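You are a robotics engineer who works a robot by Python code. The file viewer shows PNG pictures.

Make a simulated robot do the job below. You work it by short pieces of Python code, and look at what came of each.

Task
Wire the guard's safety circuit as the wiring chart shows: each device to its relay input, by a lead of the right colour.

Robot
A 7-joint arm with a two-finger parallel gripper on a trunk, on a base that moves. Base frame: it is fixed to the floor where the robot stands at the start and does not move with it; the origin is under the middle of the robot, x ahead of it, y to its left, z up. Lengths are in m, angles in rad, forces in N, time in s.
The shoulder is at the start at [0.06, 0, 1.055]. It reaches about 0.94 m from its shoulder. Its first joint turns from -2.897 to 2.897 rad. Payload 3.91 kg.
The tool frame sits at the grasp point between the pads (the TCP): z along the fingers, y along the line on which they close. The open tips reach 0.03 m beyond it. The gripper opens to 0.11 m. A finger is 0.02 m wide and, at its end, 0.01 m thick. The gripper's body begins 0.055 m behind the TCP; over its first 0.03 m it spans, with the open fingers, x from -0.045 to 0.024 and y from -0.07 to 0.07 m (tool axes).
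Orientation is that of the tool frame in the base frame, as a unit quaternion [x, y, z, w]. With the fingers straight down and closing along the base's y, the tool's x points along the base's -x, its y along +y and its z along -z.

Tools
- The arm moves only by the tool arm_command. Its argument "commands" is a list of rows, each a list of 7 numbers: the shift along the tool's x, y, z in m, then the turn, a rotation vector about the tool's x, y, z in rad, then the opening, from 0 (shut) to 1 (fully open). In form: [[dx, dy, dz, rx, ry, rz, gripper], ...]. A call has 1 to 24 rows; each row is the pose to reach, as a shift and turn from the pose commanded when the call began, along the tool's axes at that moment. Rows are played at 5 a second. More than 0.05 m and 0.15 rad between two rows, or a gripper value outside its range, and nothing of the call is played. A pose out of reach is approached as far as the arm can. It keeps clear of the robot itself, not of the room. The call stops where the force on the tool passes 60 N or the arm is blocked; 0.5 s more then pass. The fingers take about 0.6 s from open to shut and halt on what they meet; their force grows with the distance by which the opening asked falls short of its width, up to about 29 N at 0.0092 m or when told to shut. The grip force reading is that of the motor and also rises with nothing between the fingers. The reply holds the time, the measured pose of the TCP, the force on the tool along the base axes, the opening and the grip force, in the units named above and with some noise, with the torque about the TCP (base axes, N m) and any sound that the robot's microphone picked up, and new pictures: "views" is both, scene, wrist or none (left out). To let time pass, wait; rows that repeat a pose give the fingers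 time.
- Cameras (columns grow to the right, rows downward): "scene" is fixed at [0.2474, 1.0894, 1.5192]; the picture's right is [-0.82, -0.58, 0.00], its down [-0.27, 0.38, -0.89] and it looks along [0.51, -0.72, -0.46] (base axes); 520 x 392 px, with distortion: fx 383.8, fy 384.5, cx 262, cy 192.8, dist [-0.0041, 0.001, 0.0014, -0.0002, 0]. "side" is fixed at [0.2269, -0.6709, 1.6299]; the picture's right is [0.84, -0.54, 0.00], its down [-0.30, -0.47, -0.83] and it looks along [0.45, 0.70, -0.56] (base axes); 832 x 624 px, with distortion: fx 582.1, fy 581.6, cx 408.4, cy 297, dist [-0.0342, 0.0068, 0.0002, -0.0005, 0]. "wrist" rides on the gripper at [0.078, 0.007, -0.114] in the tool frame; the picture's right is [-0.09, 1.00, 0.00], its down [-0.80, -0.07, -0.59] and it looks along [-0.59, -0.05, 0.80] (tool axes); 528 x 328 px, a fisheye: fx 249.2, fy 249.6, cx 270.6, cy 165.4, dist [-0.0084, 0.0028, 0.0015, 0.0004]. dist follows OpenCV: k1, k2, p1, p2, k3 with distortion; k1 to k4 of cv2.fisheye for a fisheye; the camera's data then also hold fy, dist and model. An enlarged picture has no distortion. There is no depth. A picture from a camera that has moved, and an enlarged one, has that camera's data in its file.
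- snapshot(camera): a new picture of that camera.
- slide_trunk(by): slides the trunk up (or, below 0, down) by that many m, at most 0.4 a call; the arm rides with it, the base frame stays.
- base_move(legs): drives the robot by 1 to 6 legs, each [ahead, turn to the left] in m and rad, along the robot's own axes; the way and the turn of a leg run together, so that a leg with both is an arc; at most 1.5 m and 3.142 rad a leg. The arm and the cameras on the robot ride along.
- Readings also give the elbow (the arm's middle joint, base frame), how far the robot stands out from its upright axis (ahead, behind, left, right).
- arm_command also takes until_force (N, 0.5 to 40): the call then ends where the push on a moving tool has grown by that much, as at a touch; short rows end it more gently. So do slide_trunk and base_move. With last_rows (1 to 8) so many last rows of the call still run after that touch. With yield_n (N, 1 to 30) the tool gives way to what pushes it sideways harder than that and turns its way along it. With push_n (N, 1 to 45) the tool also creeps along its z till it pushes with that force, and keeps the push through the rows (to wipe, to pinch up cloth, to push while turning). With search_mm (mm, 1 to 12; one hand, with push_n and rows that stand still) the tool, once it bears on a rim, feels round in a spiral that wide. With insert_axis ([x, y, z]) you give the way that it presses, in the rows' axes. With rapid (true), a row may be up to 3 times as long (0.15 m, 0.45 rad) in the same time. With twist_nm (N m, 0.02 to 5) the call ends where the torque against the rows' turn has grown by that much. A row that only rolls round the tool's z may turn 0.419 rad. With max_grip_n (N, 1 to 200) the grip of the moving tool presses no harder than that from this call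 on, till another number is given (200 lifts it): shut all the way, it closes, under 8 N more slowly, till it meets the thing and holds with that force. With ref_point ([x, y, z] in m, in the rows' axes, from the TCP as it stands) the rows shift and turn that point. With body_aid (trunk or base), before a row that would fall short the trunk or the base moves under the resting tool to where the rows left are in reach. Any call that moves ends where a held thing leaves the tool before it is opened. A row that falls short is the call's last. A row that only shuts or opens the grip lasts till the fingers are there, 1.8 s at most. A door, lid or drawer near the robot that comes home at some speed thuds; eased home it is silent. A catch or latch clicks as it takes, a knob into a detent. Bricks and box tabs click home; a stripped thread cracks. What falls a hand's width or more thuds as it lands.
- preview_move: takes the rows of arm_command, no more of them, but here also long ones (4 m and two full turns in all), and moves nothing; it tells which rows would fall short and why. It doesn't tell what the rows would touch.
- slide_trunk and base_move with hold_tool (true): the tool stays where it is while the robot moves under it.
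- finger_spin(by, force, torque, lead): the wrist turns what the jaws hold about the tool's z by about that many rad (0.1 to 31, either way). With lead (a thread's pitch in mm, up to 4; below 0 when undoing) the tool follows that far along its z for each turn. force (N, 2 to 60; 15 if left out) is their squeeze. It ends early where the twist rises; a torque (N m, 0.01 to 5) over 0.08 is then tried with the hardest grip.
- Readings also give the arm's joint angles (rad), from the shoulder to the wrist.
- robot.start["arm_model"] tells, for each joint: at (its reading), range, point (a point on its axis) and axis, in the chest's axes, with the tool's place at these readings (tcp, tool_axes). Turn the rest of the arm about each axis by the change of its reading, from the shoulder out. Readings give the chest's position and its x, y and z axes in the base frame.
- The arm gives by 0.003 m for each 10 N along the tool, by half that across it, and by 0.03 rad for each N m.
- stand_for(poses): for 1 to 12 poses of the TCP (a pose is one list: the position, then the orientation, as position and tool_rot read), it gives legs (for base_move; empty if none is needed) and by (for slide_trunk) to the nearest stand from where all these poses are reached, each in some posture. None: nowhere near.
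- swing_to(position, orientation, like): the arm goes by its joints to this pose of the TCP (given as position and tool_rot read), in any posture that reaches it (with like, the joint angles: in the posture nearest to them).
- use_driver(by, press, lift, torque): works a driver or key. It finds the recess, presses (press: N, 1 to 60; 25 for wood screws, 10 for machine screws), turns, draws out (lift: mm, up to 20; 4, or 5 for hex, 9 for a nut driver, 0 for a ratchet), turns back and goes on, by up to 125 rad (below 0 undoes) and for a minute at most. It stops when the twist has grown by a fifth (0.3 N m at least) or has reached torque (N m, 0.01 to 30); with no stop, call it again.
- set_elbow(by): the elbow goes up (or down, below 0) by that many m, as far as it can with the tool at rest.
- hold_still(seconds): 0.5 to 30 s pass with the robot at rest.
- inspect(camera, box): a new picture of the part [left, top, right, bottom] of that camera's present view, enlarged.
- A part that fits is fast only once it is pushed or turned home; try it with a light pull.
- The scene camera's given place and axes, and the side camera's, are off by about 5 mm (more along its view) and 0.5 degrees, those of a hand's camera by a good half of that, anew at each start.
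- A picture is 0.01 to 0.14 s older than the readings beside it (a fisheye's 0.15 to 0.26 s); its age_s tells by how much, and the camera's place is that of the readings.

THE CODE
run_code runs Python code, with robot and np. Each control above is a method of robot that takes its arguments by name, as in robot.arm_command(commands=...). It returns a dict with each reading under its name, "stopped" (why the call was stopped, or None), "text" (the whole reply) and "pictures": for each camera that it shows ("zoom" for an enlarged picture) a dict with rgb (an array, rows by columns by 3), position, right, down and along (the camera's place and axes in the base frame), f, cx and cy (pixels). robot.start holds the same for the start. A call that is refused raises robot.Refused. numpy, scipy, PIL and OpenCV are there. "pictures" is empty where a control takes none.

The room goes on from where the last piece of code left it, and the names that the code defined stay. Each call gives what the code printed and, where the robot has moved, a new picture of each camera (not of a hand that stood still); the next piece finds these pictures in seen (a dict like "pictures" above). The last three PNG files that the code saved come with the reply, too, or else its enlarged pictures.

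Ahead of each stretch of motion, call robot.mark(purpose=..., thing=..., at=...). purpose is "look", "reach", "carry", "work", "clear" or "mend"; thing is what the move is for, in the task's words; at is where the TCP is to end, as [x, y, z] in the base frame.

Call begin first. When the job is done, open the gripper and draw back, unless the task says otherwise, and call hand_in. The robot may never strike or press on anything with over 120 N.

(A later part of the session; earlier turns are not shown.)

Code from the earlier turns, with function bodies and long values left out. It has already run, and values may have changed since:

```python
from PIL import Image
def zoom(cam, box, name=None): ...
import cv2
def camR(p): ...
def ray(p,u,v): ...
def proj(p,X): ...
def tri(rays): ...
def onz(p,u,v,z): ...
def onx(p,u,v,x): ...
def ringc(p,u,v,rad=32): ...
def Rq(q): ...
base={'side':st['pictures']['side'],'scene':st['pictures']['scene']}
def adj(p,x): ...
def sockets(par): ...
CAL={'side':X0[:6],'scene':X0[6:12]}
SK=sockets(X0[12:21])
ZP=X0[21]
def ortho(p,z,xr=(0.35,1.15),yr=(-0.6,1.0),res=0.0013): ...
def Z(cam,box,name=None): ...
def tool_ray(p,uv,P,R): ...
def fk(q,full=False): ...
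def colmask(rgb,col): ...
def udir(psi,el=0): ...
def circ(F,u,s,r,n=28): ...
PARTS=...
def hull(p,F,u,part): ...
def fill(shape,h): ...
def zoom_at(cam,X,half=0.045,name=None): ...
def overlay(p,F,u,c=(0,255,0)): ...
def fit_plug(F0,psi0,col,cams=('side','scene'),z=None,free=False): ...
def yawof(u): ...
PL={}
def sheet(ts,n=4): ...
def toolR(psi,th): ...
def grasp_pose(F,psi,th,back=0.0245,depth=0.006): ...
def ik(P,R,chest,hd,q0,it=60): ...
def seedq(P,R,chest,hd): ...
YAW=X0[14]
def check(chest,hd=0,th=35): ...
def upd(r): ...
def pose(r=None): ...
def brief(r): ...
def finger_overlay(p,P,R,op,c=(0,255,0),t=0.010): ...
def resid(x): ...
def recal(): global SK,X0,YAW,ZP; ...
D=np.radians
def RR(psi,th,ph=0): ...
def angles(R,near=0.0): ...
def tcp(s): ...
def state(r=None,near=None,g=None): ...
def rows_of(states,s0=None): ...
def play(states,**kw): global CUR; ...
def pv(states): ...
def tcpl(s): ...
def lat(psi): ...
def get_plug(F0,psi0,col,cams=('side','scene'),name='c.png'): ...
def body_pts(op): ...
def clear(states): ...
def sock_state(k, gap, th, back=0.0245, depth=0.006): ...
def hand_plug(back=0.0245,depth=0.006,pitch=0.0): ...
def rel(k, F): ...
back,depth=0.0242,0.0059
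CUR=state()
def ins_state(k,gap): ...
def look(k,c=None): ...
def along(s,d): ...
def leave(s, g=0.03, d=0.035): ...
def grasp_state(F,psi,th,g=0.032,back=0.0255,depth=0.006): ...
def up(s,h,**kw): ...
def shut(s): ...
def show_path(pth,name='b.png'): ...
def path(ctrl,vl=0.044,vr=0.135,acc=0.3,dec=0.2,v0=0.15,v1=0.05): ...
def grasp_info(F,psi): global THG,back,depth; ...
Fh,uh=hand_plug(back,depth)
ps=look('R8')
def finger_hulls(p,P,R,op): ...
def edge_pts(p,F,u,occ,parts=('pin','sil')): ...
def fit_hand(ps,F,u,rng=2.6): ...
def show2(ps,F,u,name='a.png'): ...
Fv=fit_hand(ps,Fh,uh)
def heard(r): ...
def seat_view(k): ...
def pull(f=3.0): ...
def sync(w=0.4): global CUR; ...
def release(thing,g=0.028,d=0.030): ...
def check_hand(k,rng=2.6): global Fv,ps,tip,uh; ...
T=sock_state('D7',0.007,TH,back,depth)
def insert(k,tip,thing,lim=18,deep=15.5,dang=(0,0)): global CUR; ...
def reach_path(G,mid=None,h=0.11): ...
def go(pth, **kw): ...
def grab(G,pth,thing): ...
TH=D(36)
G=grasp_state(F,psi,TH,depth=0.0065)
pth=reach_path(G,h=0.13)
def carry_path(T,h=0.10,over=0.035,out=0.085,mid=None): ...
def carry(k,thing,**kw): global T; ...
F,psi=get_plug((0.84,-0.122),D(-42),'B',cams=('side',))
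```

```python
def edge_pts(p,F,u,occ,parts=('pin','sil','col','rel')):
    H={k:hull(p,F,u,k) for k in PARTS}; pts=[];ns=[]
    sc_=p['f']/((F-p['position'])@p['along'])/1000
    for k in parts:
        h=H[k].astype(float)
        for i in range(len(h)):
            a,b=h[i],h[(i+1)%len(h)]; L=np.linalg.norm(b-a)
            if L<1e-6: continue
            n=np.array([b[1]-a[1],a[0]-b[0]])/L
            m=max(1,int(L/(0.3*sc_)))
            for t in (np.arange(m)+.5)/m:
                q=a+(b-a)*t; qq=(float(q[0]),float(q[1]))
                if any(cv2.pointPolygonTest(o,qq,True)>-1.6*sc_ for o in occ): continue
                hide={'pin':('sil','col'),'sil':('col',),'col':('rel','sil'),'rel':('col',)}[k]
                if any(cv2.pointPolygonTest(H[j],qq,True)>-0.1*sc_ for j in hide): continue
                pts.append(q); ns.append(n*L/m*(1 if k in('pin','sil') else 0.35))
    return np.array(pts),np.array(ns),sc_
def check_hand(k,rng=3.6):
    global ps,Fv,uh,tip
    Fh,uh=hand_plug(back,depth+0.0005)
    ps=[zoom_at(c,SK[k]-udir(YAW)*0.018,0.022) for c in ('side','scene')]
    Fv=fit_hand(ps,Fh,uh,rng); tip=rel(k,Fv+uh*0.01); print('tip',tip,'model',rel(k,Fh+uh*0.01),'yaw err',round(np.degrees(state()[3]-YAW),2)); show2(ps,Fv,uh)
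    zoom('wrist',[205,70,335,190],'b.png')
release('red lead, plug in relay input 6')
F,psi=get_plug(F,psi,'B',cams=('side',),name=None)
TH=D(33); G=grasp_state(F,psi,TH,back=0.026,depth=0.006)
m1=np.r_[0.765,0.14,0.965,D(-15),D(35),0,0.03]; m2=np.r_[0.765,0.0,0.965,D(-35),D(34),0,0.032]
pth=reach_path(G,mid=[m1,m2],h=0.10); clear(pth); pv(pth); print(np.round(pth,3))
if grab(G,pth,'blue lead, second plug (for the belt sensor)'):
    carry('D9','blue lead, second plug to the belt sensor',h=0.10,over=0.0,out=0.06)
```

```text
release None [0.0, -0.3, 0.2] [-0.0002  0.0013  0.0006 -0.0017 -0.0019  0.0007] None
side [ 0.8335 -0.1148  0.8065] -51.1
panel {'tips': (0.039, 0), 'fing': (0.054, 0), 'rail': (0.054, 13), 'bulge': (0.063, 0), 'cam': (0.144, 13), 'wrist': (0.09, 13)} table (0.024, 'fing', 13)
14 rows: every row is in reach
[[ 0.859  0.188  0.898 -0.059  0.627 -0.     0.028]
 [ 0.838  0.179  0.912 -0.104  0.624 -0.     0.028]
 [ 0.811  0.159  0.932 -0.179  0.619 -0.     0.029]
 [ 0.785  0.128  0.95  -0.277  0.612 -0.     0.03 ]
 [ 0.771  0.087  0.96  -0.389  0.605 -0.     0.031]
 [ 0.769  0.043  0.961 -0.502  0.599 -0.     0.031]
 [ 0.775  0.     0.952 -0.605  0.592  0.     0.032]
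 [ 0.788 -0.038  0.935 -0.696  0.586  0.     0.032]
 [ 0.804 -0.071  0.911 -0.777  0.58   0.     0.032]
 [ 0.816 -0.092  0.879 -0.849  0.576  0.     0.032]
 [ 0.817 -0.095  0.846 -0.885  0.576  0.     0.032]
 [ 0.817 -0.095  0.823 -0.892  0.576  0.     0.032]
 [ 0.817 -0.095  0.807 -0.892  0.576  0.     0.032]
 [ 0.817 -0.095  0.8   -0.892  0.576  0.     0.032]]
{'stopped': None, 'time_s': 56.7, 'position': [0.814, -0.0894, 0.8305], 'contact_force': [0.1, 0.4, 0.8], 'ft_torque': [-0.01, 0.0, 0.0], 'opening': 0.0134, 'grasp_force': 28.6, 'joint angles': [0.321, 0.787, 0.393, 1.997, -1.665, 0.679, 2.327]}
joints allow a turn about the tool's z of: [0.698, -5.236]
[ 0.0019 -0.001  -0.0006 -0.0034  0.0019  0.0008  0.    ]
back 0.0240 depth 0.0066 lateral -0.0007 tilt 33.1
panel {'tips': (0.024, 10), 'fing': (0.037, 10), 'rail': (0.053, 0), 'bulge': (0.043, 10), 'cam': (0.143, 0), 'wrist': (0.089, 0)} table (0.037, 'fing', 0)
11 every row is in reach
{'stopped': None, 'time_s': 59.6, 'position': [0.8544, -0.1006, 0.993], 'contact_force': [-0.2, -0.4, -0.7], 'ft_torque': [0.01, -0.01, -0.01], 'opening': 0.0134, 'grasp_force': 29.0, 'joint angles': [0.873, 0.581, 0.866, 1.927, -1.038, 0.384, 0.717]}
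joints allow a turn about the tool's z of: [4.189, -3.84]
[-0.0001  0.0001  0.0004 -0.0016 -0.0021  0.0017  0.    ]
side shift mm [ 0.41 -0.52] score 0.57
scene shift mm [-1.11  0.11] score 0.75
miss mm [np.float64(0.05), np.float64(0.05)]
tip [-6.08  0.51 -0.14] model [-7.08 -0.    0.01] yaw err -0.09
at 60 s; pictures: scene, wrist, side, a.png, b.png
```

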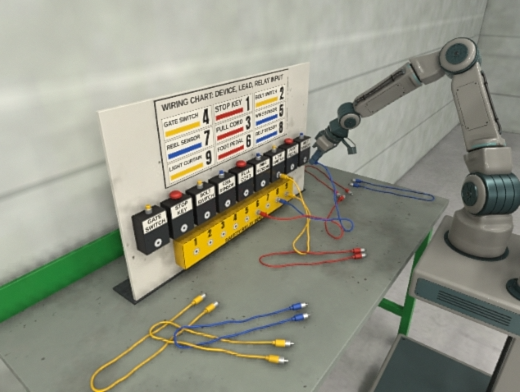

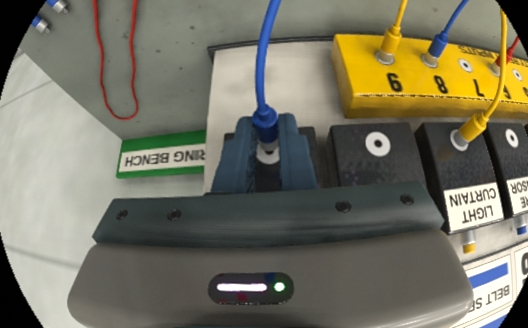

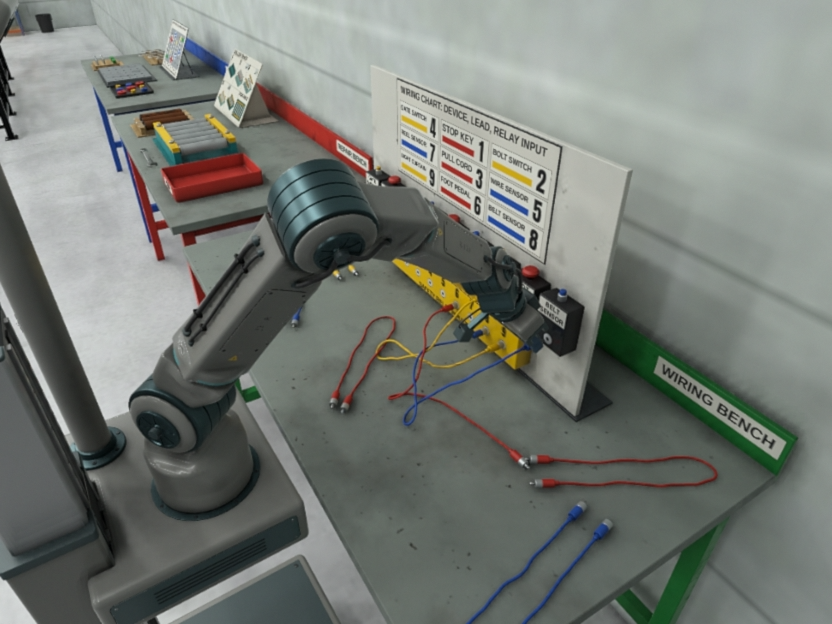

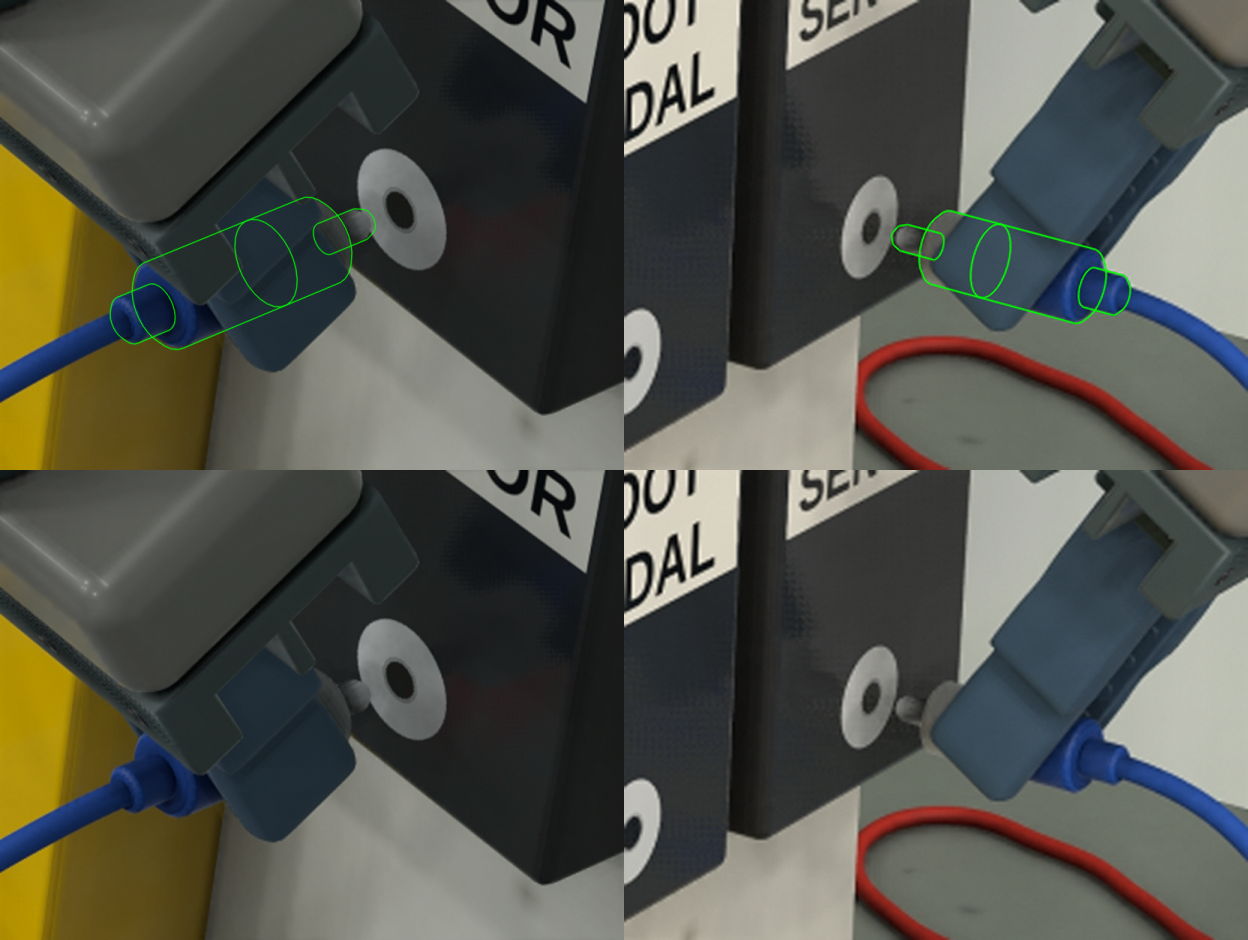

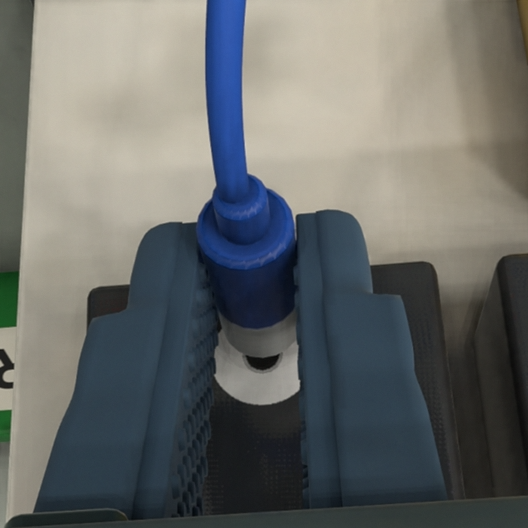

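```python
ok=insert('D9',tip,'blue lead, press plug home in the belt sensor and try it')
pz=Z('side',[370,330,600,510],'b.png');
sd=adj(base['side'],CAL['side'])
print(onz(sd,524,462,ZP),onz(sd,509,450,ZP))
```

```text
push: None | heard snap | force [-10.2   2.3  -0.3] | tip [10.9 -0.9 -0.4] | q [0.864, 0.639, 0.892, 1.857, -1.044, 0.443, 0.695]
pull: force [4.2, 1.0, 0.0] moved mm 0.13 None
OK
[ 0.7802 -0.2008  0.8065] [ 0.7762 -0.1648  0.8065]
at 62 s; pictures: scene, wrist, side, a.png, b.png
```

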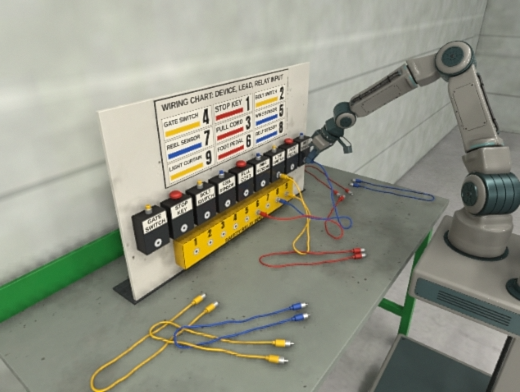

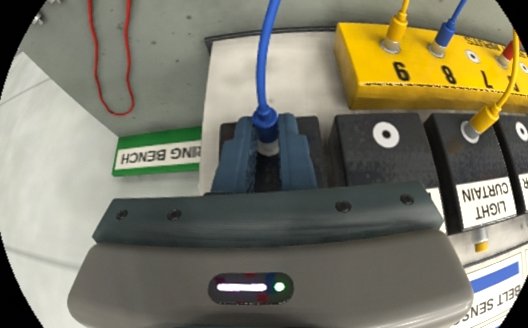

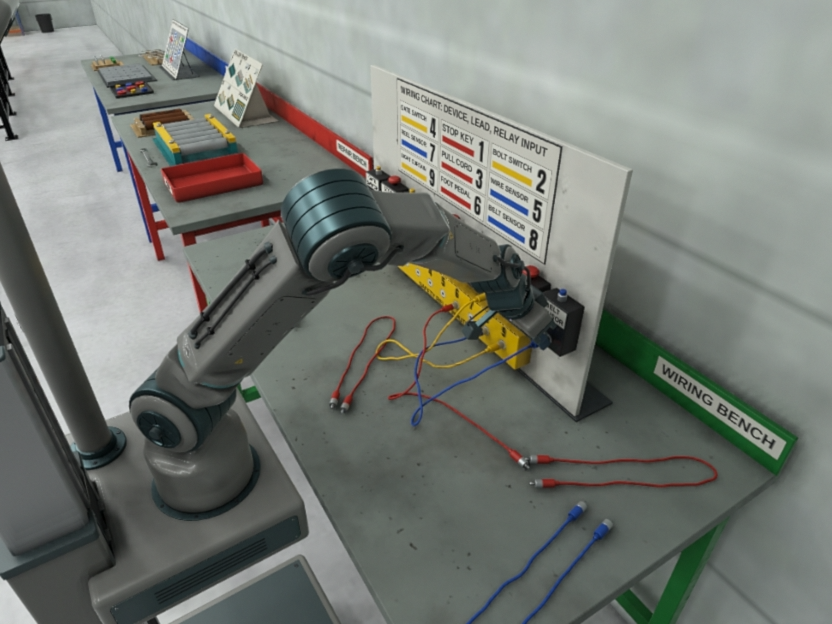

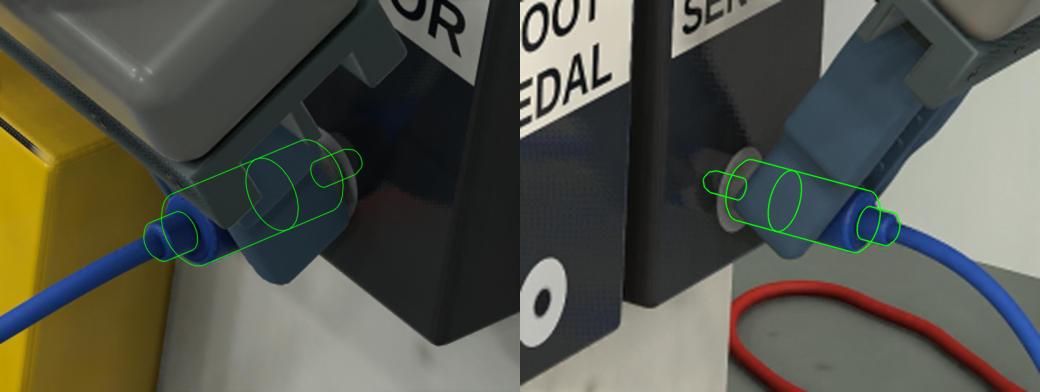

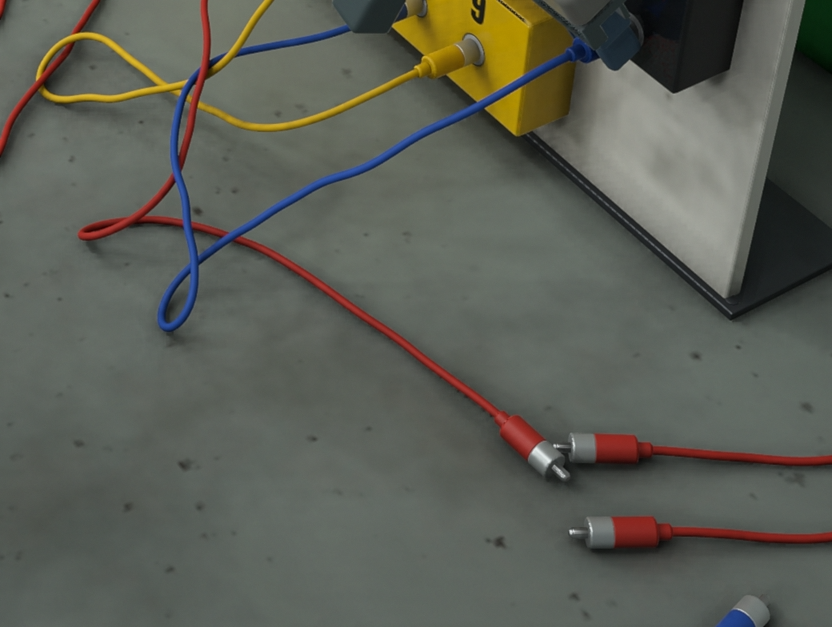

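```python
release('blue lead, plug in the belt sensor')
def box_for(cam,xr,yr,zr):
    p=adj(base[cam],CAL[cam]); uv=proj(p,[[x,y,z] for x in xr for y in yr for z in zr]); H,W=p['rgb'].shape[:2]
    return [int(max(0,uv[:,0].min())),int(max(0,uv[:,1].min())),int(min(W,uv[:,0].max())),int(min(H,uv[:,1].max()))]
def cable_map(xr=(0.55,0.90),yr=(-0.25,0.3),zr=(0.8,0.985),res=0.002,name='b.png',states=()):
    pp=[Z(c,box_for(c,xr,yr,zr)) for c in ('side','scene')]
    g=np.stack(np.meshgrid(np.arange(*xr,res),np.arange(*yr,res),np.arange(*zr,res),indexing='ij'),-1).reshape(-1,3)
    g=g[(g-SK['R5'])@udir(YAW)<-0.012]
    uv=[np.round(proj(p,g)).astype(int) for p in pp]; out={}
    for col in 'RBY':
        ok=np.ones(len(g),bool)
        for p,w in zip(pp,uv):
            m=colmask(p['rgb'],col)>0.7
            if col=='R': m&=colmask(p['rgb'],'Y')<0.4
            if col=='B': m&=(p['rgb'][...,2].astype(int)>1.55*p['rgb'][...,1])
            if col=='Y':
                th=int(max(5,0.022*p['f']/1.2))|1; big=cv2.dilate(cv2.morphologyEx(m.astype(np.uint8),cv2.MORPH_OPEN,np.ones((th,th),np.uint8)),np.ones((9,9),np.uint8))>0; m&=~big
            H,W=m.shape; ins=(w[:,0]>=0)&(w[:,0]<W)&(w[:,1]>=0)&(w[:,1]<H)
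            ok&=ins; ok[ins]&=m[w[ins,1],w[ins,0]]
        out[col]=g[ok]
    import matplotlib; matplotlib.use('Agg'); import matplotlib.pyplot as plt
    return out
try:
    import matplotlib; print(matplotlib.__version__)
except Exception as e: print(e)
```

```text
release None [0.5, 0.6, 0.2] [ 0.0004 -0.0016  0.0002 -0.001   0.0032  0.0011] None
No module named 'matplotlib'
at 64 s; pictures: scene, wrist, side
```

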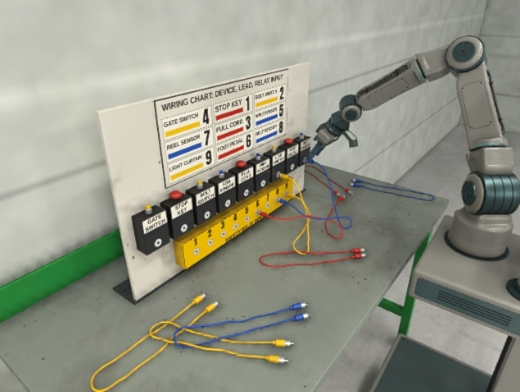

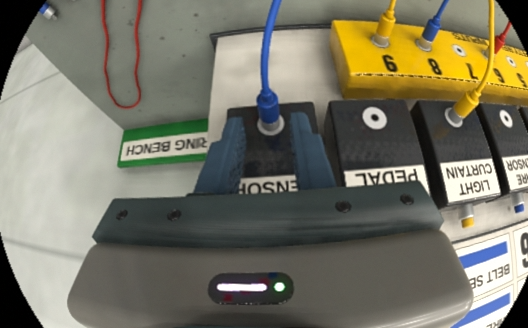

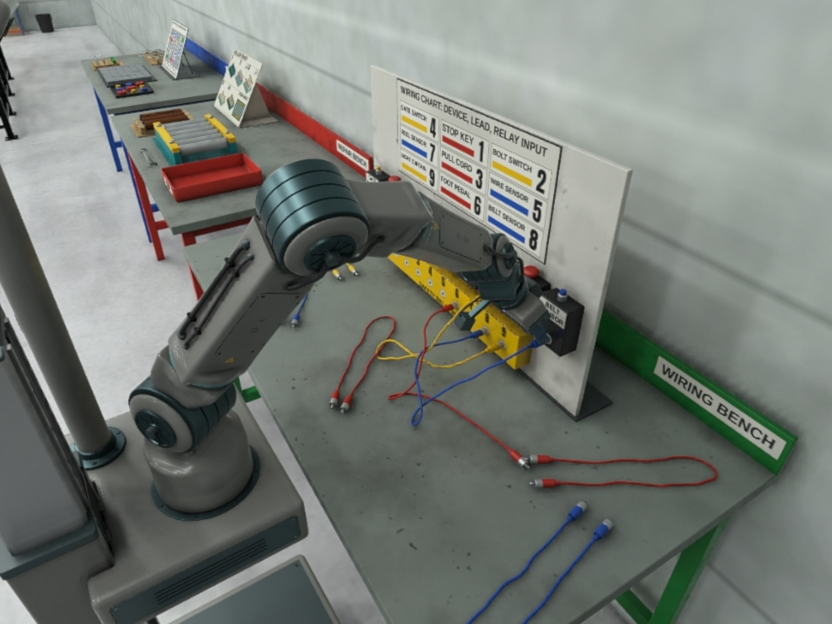

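```python
def cable_map(xr=(0.55,0.90),yr=(-0.25,0.3),zr=(0.8,0.985),res=0.002):
    pp=[Z(c,box_for(c,xr,yr,zr)) for c in ('side','scene')]
    g=np.stack(np.meshgrid(np.arange(*xr,res),np.arange(*yr,res),np.arange(*zr,res),indexing='ij'),-1).reshape(-1,3)
    g=g[(g-SK['R5'])@udir(YAW)<-0.012]
    uv=[np.round(proj(p,g)).astype(int) for p in pp]; out={}
    for col in 'RBY':
        ok=np.ones(len(g),bool)
        for p,w in zip(pp,uv):
            m=colmask(p['rgb'],col)>0.7
            if col=='R': m&=colmask(p['rgb'],'Y')<0.4
            if col=='B': m&=(p['rgb'][...,2].astype(int)>1.55*p['rgb'][...,1])
            if col=='Y':
                th=int(max(5,0.022*p['f']/1.2))|1; big=cv2.dilate(cv2.morphologyEx(m.astype(np.uint8),cv2.MORPH_OPEN,np.ones((th,th),np.uint8)),np.ones((15,15),np.uint8))>0; m&=~big
            H,W=m.shape; ins=(w[:,0]>=0)&(w[:,0]<W)&(w[:,1]>=0)&(w[:,1]<H)
            ok&=ins; ok[ins]&=m[w[ins,1],w[ins,0]]
        out[col]=g[ok]
    return out
def draw_map(cm,states=(),pth=None,yr=(-0.25,0.3),name='b.png'):
    k=1000/(yr[1]-yr[0]); k=min(k,1800); W=int((yr[1]-yr[0])*k)
    top=np.full((int(0.42*k),W,3),235,np.uint8); fr=np.full((int(0.24*k),W,3),220,np.uint8); sdv=np.full((int(0.24*k),W,3),235,np.uint8)
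    ft=lambda X:np.c_[(yr[1]-X[:,1])*k,(0.94-X[:,0])*k]; ff=lambda X:np.c_[(yr[1]-X[:,1])*k,(1.03-X[:,2])*k]; fs=lambda X:np.c_[(X[:,0]-0.5)*k,(1.03-X[:,2])*k]
    for im,f in ((top,ft),(fr,ff),(sdv,fs)):
        for s in states:
            P,R=tcp(s)
            for n,V in body_pts(s[6]).items():
                if n=='tips':
                    for sy in(-1,1):
                        Vv=np.array([[a,sy*(s[6]/2+b),c] for a in(-.01,.01) for b in(0,.01) for c in(.03,-.05)]); cv2.polylines(im,[cv2.convexHull(f(P+Vv@R.T).astype(np.int32))],True,(0,0,0),1)
                elif n!='fing': cv2.polylines(im,[cv2.convexHull(f(P+V@R.T).astype(np.int32))],True,(90,130,90),1)
        for col,c in (('R',(210,20,20)),('B',(20,50,220)),('Y',(200,160,0))):
            for a in f(cm[col]).astype(int): cv2.circle(im,tuple(a.tolist()),1,c,-1)
        for n,X in SK.items():
            a=f(X[None])[0].astype(int); cv2.circle(im,tuple(a.tolist()),4,(0,0,0),1)
            if im is fr: cv2.putText(im,n,(int(a[0])+5,int(a[1])-5),0,0.4,(0,0,0),1)
        if pth is not None: cv2.polylines(im,[f(np.array(pth)[:,:3]).astype(np.int32)],False,(0,170,0),1)
    for x in np.arange(0.55,0.94,0.05): cv2.putText(top,'%.2f'%x,(2,int((0.94-x)*k)+4),0,0.4,(0,0,0),1); cv2.putText(sdv,'%.2f'%x,(int((x-0.5)*k)-14,12),0,0.4,(0,0,0),1)
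    for y in np.arange(np.ceil(yr[0]*20)/20,yr[1],0.05): cv2.putText(top,'%.2f'%y,(int((yr[1]-y)*k)-14,top.shape[0]-4),0,0.4,(0,0,0),1)
    for z in np.arange(0.8,1.03,0.05):
        for im in (fr,sdv): cv2.putText(im,'%.2f'%z,(2,int((1.03-z)*k)+4),0,0.4,(0,0,0),1)
    Image.fromarray(np.vstack([top,fr,sdv])).save(name)
F,psi=get_plug((0.773,-0.2),D(-87),'R')
TH=D(30); G=grasp_state(F,psi,TH,back=0.0275,depth=0.006,g=0.03)
pth=reach_path(G,h=0.17); clear(pth); pv(pth)
cm=cable_map(); draw_map(cm,[G],pth)
```

```text
side [ 0.7782 -0.2076  0.8065] -88.1
scene [ 0.7784 -0.2074  0.8065] -87.4
panel {'tips': (0.031, 0), 'fing': (0.043, 0), 'rail': (0.063, 7), 'bulge': (0.083, 7), 'cam': (0.106, 16), 'wrist': (0.062, 16)} table (0.025, 'fing', 16)
17 rows: every row is in reach
at 64 s; pictures: scene, wrist, side, c.png, b.png
```

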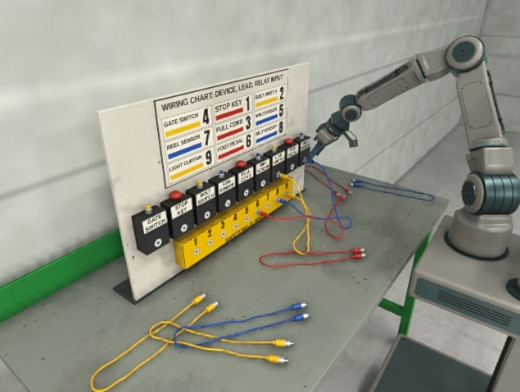

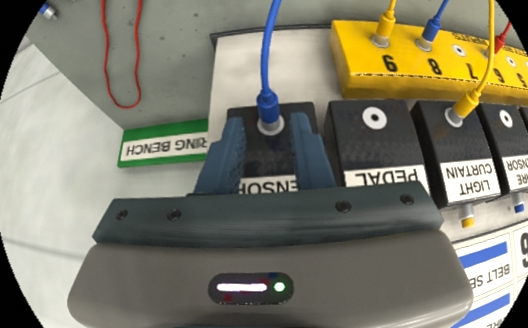

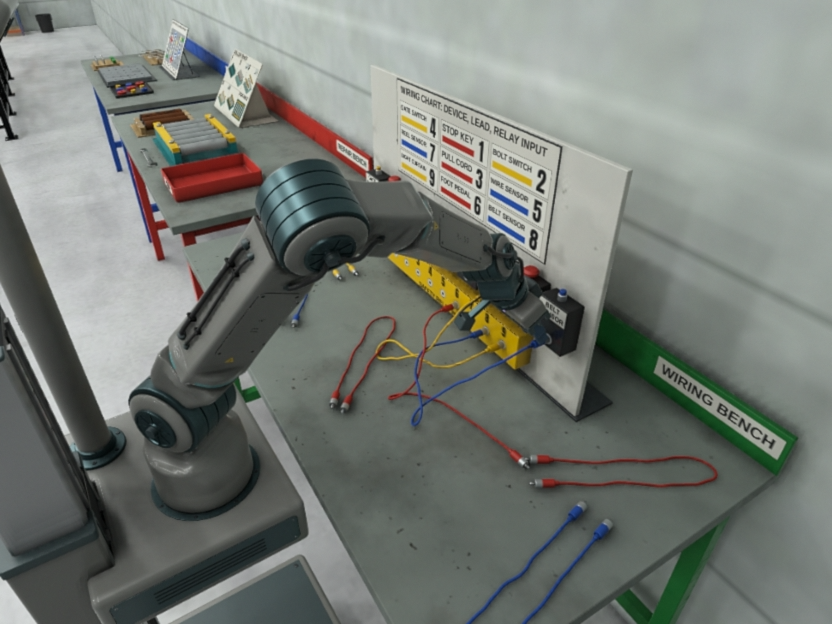

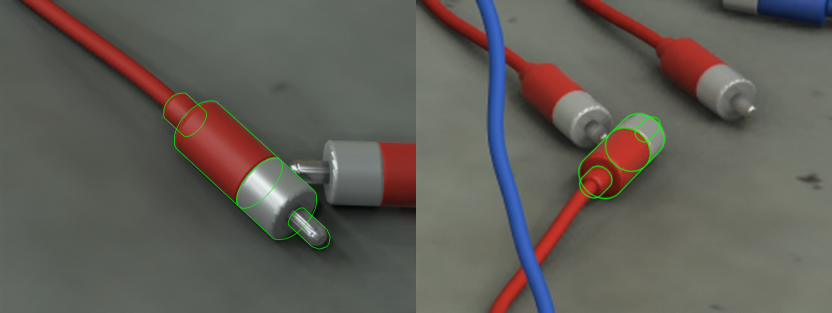

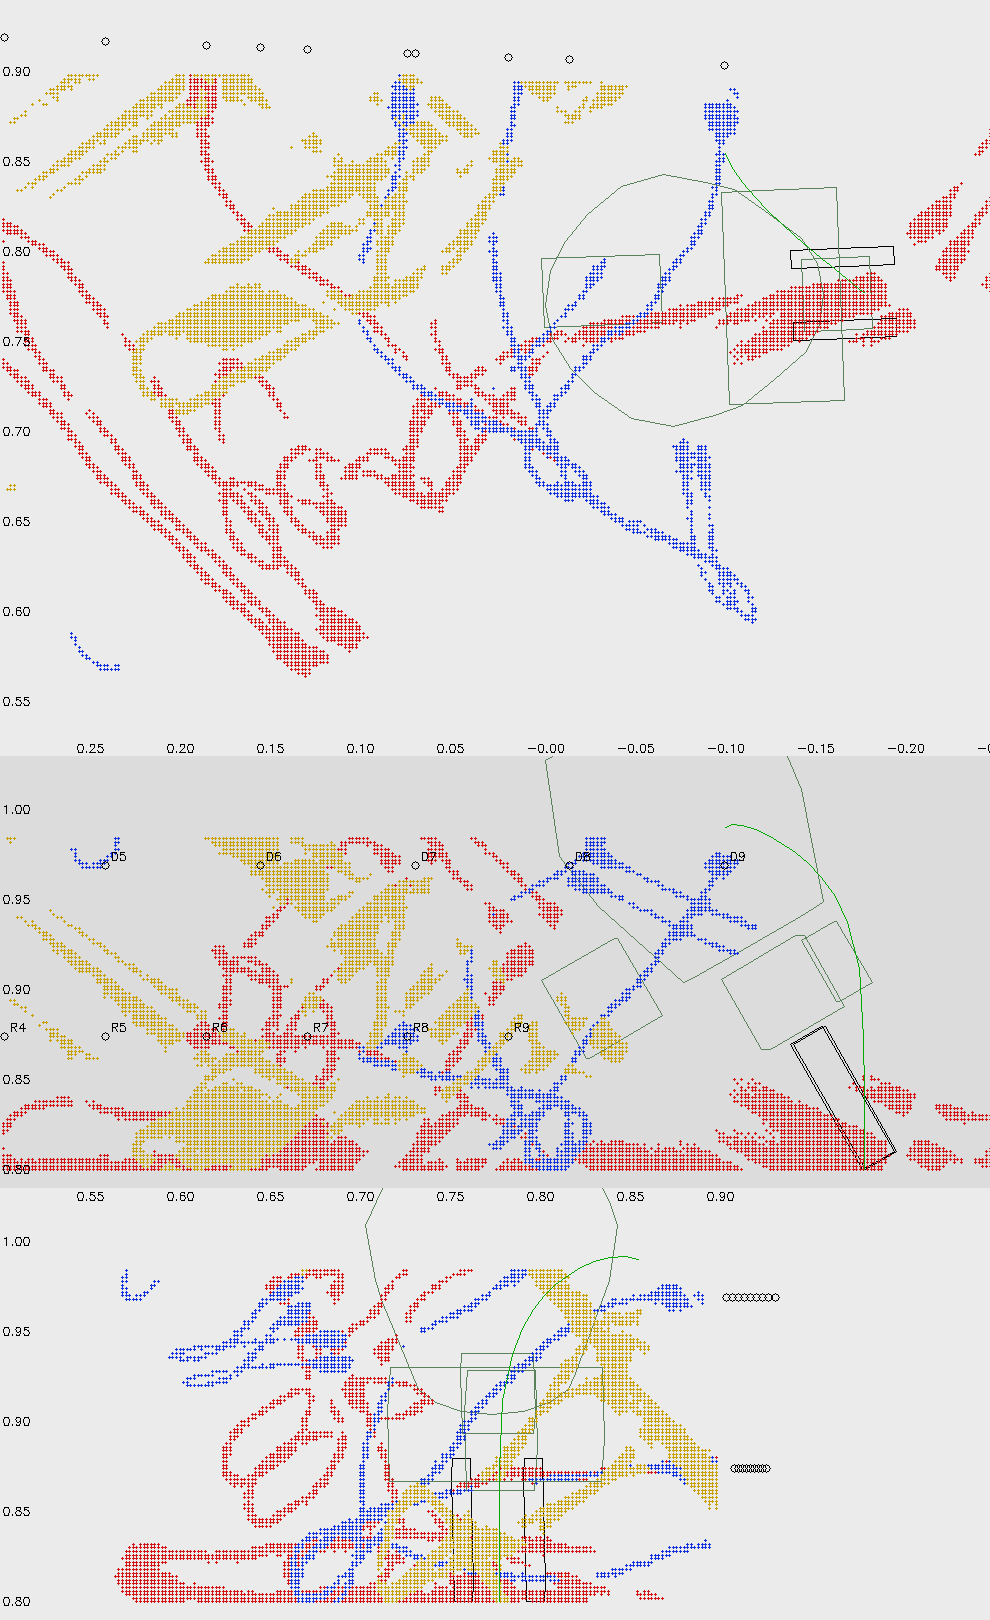

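```python
G=grasp_state(F,psi,TH,back=0.029,depth=0.006,g=0.03)
c1=up(CUR,0.012,back=0.02); c1[3]-=D(4)
c2=up(G,0.19,back=-0.02); c2[3]+=D(6)
pth=path([CUR,c1,c2,up(G,0.08,back=-0.02),up(G,0.03),G]); clear(pth); pv(pth)
if grab(G,pth,'red lead, second plug (for the foot pedal)'):
    T=sock_state('D8',0.007,TH,back,depth+0.0008)
    m1=np.r_[0.76,-0.15,1.005,D(-62),TH,0,0]; m2=np.r_[0.77,-0.04,1.01,D(-20),TH,0,0]
    carry('D8','red lead, second plug to the foot pedal',h=0.12,over=0.025,out=0.07,mid=[m1,m2])
```

```text
panel {'tips': (0.031, 0), 'fing': (0.043, 0), 'rail': (0.061, 8), 'bulge': (0.091, 0), 'cam': (0.106, 14), 'wrist': (0.062, 16)} table (0.025, 'fing', 16)
17 rows: every row is in reach
{'stopped': None, 'time_s': 67.8, 'position': [0.7786, -0.1707, 0.8335], 'contact_force': [0.8, -0.3, 0.6], 'ft_torque': [0.02, -0.02, -0.02], 'opening': 0.0135, 'grasp_force': 28.8, 'joint angles': [0.4, 0.803, 0.337, 1.88, -1.223, 0.808, 2.381]}
joints allow a turn about the tool's z of: [2.443, -5.411]
[ 0.0018  0.0016  0.002   0.005  -0.0027  0.0027  0.    ]
back 0.0305 depth 0.0040 lateral -0.0020 tilt 29.8
panel {'tips': (0.03, 16), 'fing': (0.042, 16), 'rail': (0.061, 16), 'bulge': (0.044, 16), 'cam': (0.106, 0), 'wrist': (0.062, 0)} table (0.038, 'fing', 0)
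17 every row is in reach
{'stopped': None, 'time_s': 71.6, 'position': [0.853, -0.0158, 0.9943], 'contact_force': [-0.1, 0.0, 0.3], 'ft_torque': [0.03, 0.01, -0.02], 'opening': 0.0135, 'grasp_force': 28.7, 'joint angles': [0.646, 0.532, 0.794, 1.932, -1.002, 0.449, 0.86]}
joints allow a turn about the tool's z of: [4.014, -4.014]
[-0.     -0.0013 -0.0013 -0.0035 -0.0016  0.0012  0.    ]
side shift mm [ 0.34 -1.19] score 0.67
scene shift mm [-1.11 -0.7 ] score 0.76
miss mm [np.float64(0.03), np.float64(0.03)]
tip [-6.08 -0.8  -0.91] model [-6.98 -1.44 -1.65] yaw err -0.2
at 72 s; pictures: scene, wrist, side, a.png, b.png
```

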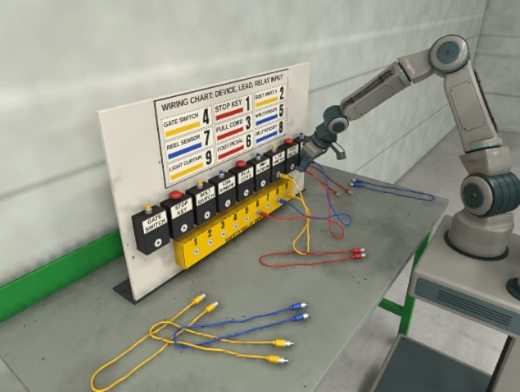

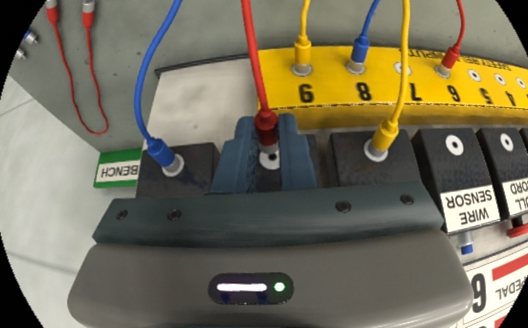

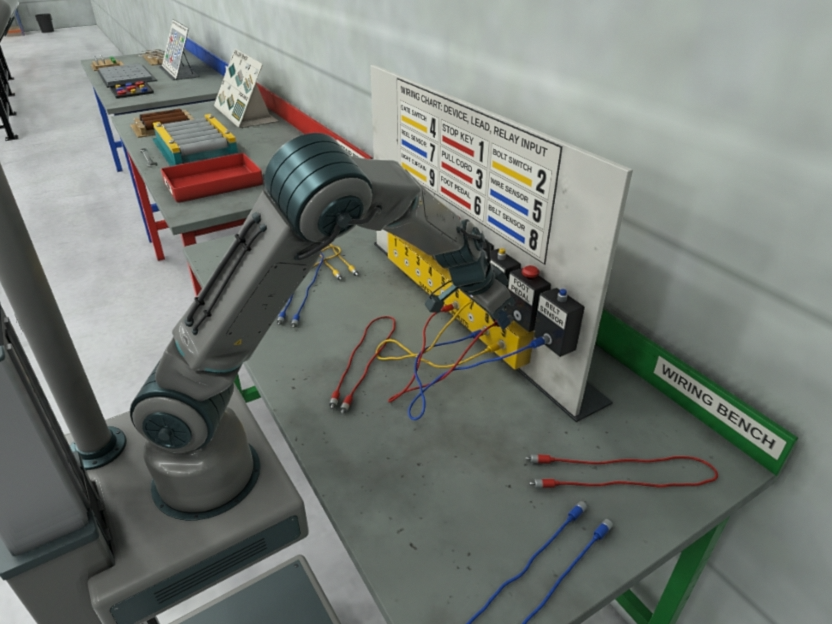

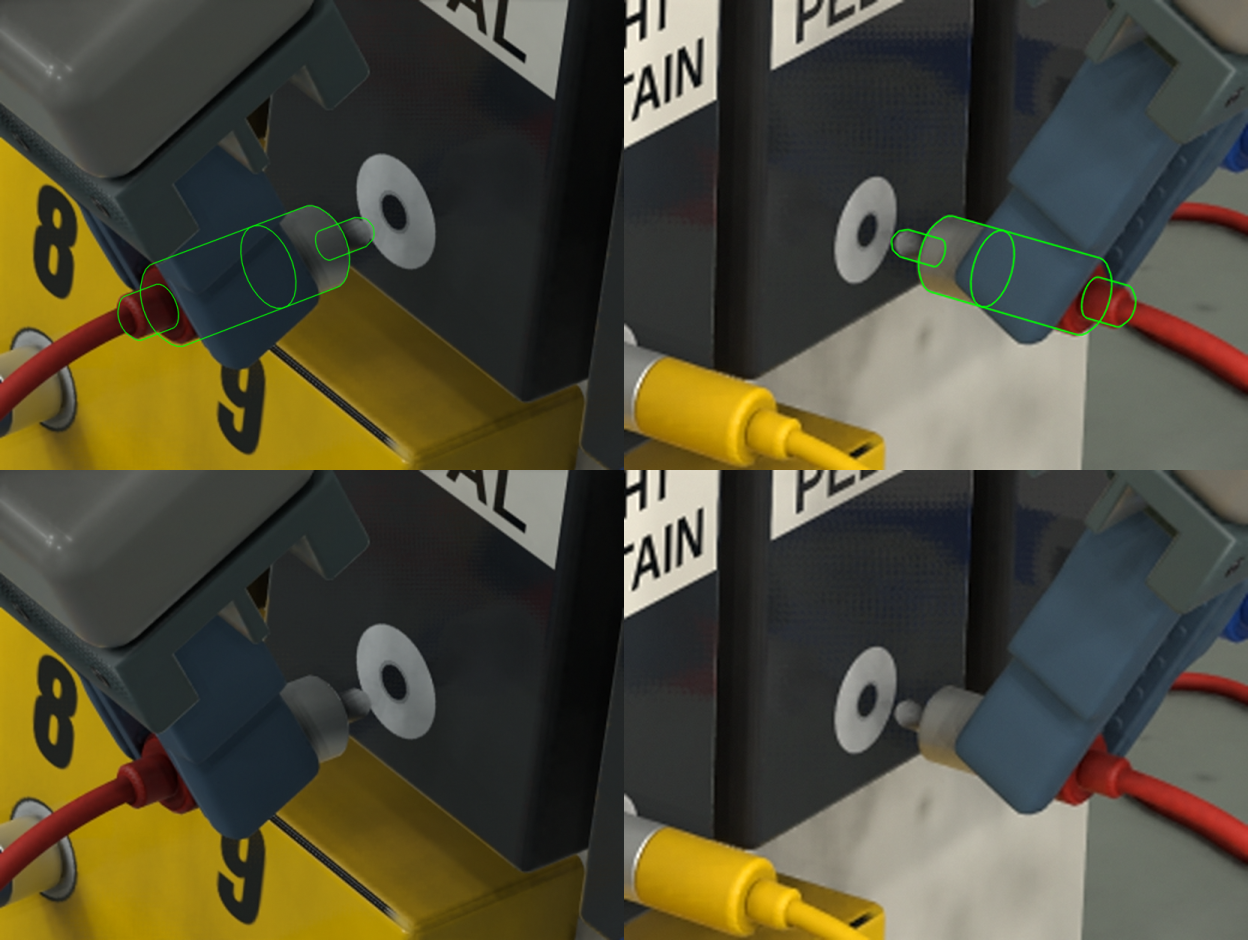

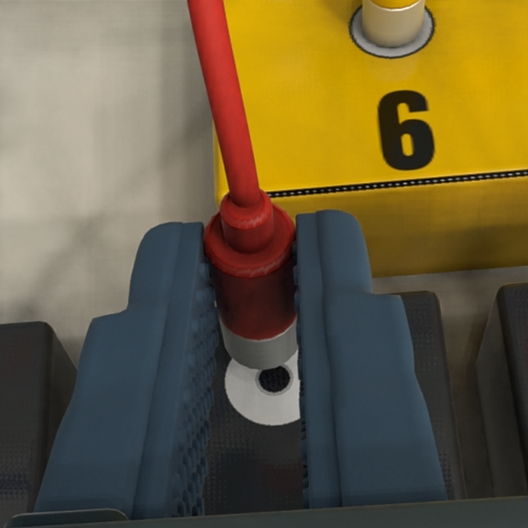

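```python
ok=insert('D8',tip,'red lead, press plug home in the foot pedal and try it')
PP={}
for k in ('R3a','R3b','B3a','B3b'):
    print(k); PP[k]=get_plug(PL[k][0][0],np.radians(yawof(PL[k][0][1])),k[0],cams=('side',),name=None)
cm=cable_map(xr=(0.6,0.9),yr=(-0.2,0.35)); draw_map(cm,[],None,yr=(-0.2,0.35))
```

```text
push: None | heard snap | force [-10.6   0.   -1.1] | tip [9.8 1.4 1.5] | q [0.642, 0.588, 0.822, 1.861, -1.002, 0.51, 0.834]
pull: force [1.0, -1.7, -3.0] moved mm 0.06 None
NOT CONFIRMED
R3a
side [ 0.7957 -0.2008  0.8065] 142.9
R3b
side [ 0.7632 -0.2457  0.8065] 147.6
B3a
side [ 0.8014 -0.3228  0.8065] 10.6
B3b
side [ 0.8102 -0.37    0.8065] 10.6
at 74 s; pictures: scene, wrist, side, a.png, b.png
```

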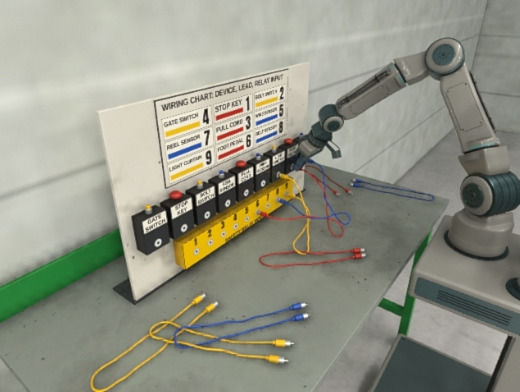

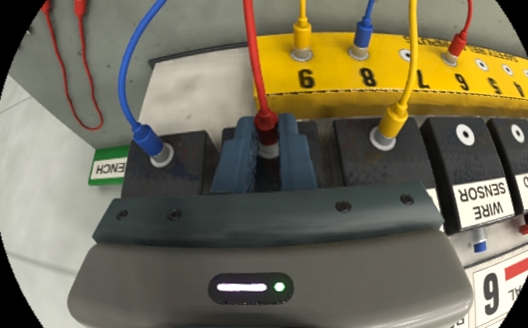

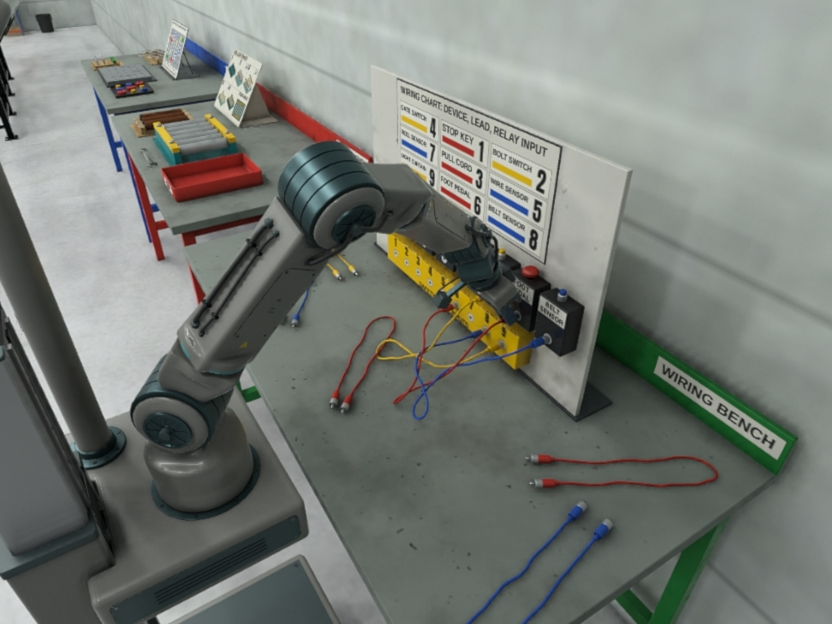

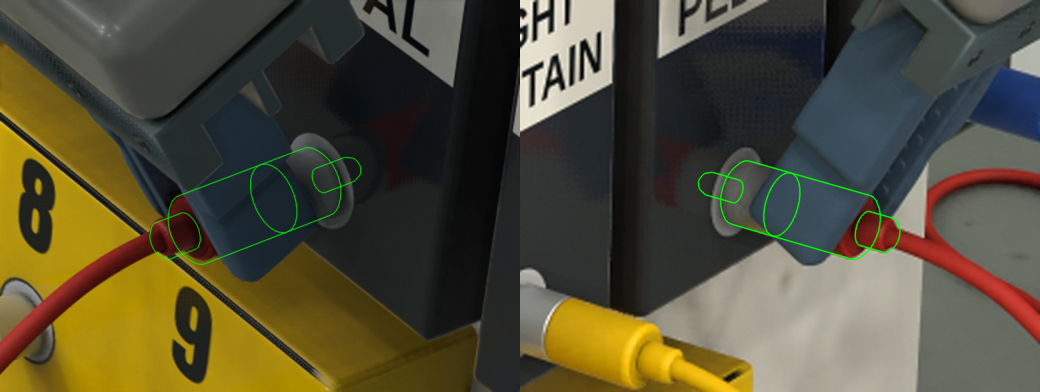

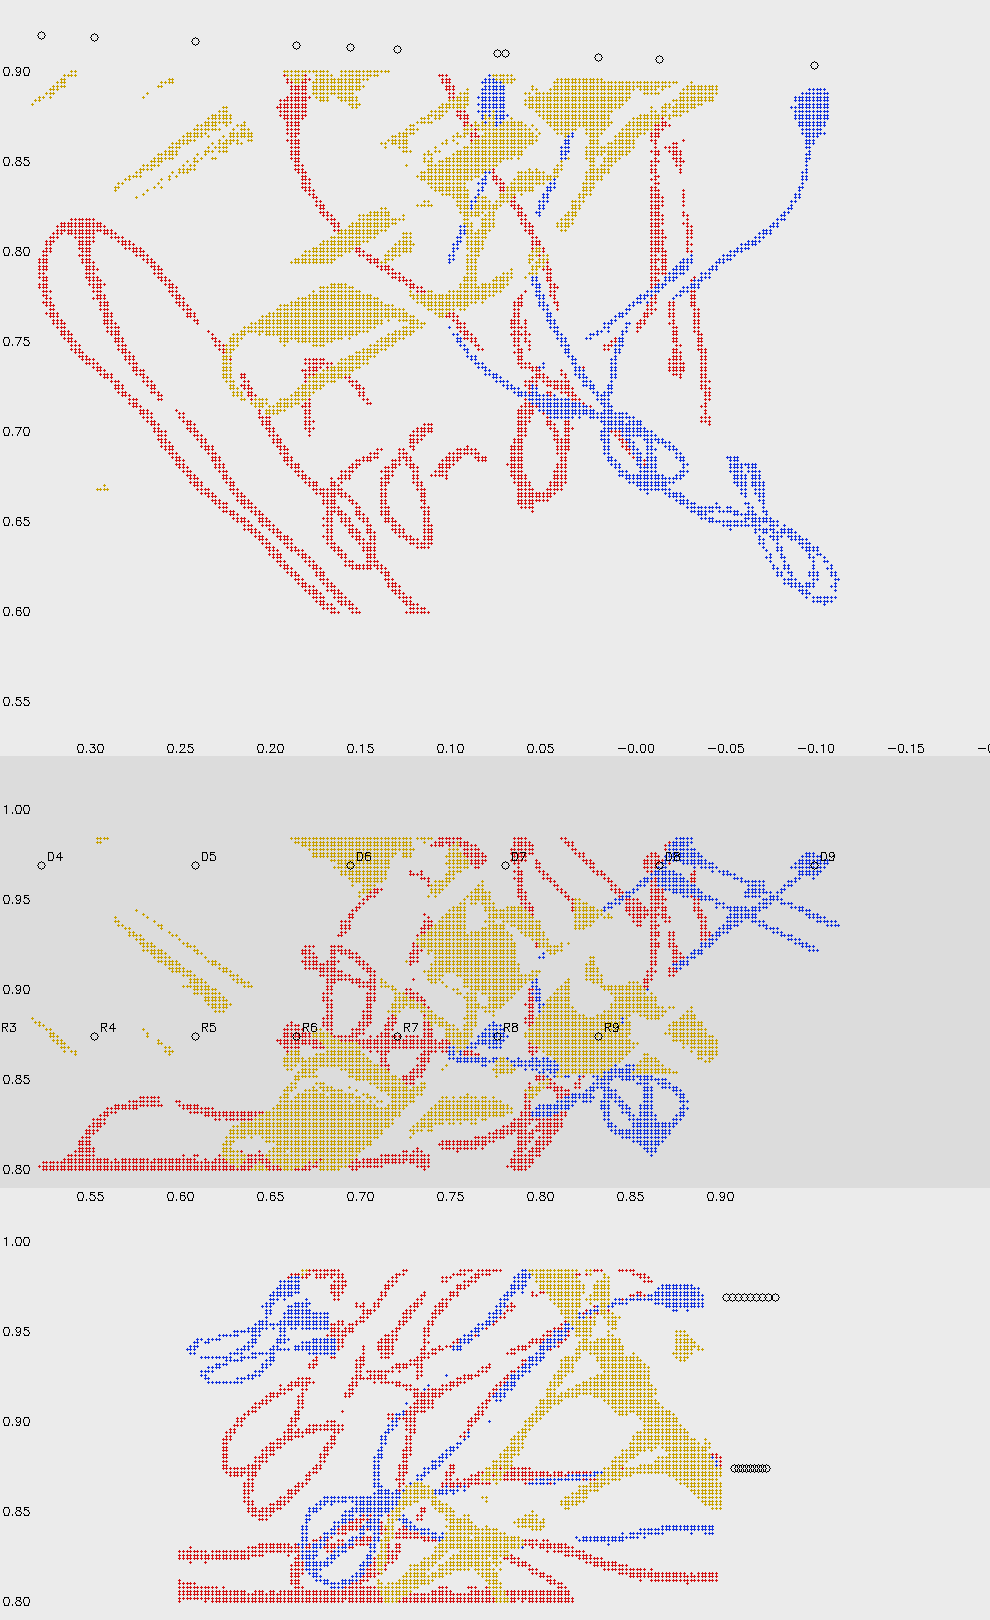

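```python
r=play([along(CUR,-0.0012)]); print(r['contact_force'],heard(r))
assert r['contact_force'][0]>2
release('red lead, plug in the foot pedal')
F,psi=get_plug(*PP['B3b'],'B')
TH=D(43); G=grasp_state(F,psi,TH,back=0.0265,depth=0.0062)
m1=np.r_[0.80,-0.14,1.02,D(2),D(34),0,0.03]
pth=reach_path(G,mid=[m1],h=0.14); clear(pth); pv(pth); print(np.round(pth,3))
```

```text
[3.2, -0.5, -2.0] None
release None [-0.1, -0.2, 0.2] [ 0.0005  0.0015 -0.0001 -0.0016  0.0009  0.0027] None
side [ 0.8102 -0.3699  0.8065] 10.6
scene [ 0.8101 -0.369   0.8065] 12.5
panel {'tips': (0.041, 0), 'fing': (0.052, 0), 'rail': (0.113, 0), 'bulge': (0.097, 0), 'cam': (0.212, 0), 'wrist': (0.123, 0)} table (0.021, 'fing', 14)
15 rows: every row is in reach
[[ 0.848 -0.019  0.997 -0.035  0.526  0.001  0.028]
 [ 0.835 -0.04   1.003 -0.019  0.539  0.001  0.028]
 [ 0.823 -0.077  1.006  0.002  0.56   0.001  0.029]
 [ 0.812 -0.119  1.005  0.027  0.585  0.001  0.029]
 [ 0.805 -0.162  1.     0.051  0.611  0.     0.03 ]
 [ 0.799 -0.204  0.992  0.077  0.638  0.     0.03 ]
 [ 0.794 -0.246  0.98   0.102  0.665  0.     0.031]
 [ 0.79  -0.287  0.965  0.128  0.692  0.     0.031]
 [ 0.788 -0.325  0.946  0.153  0.717  0.     0.032]
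 [ 0.785 -0.358  0.918  0.178  0.739  0.     0.032]
 [ 0.784 -0.374  0.88   0.194  0.75   0.     0.032]
 [ 0.784 -0.375  0.847  0.2    0.75   0.     0.032]
 [ 0.784 -0.375  0.823  0.201  0.75   0.     0.032]
 [ 0.784 -0.375  0.807  0.201  0.75   0.     0.032]
 [ 0.784 -0.375  0.8    0.201  0.75   0.     0.032]]
at 77 s; pictures: scene, wrist, side, c.png
```

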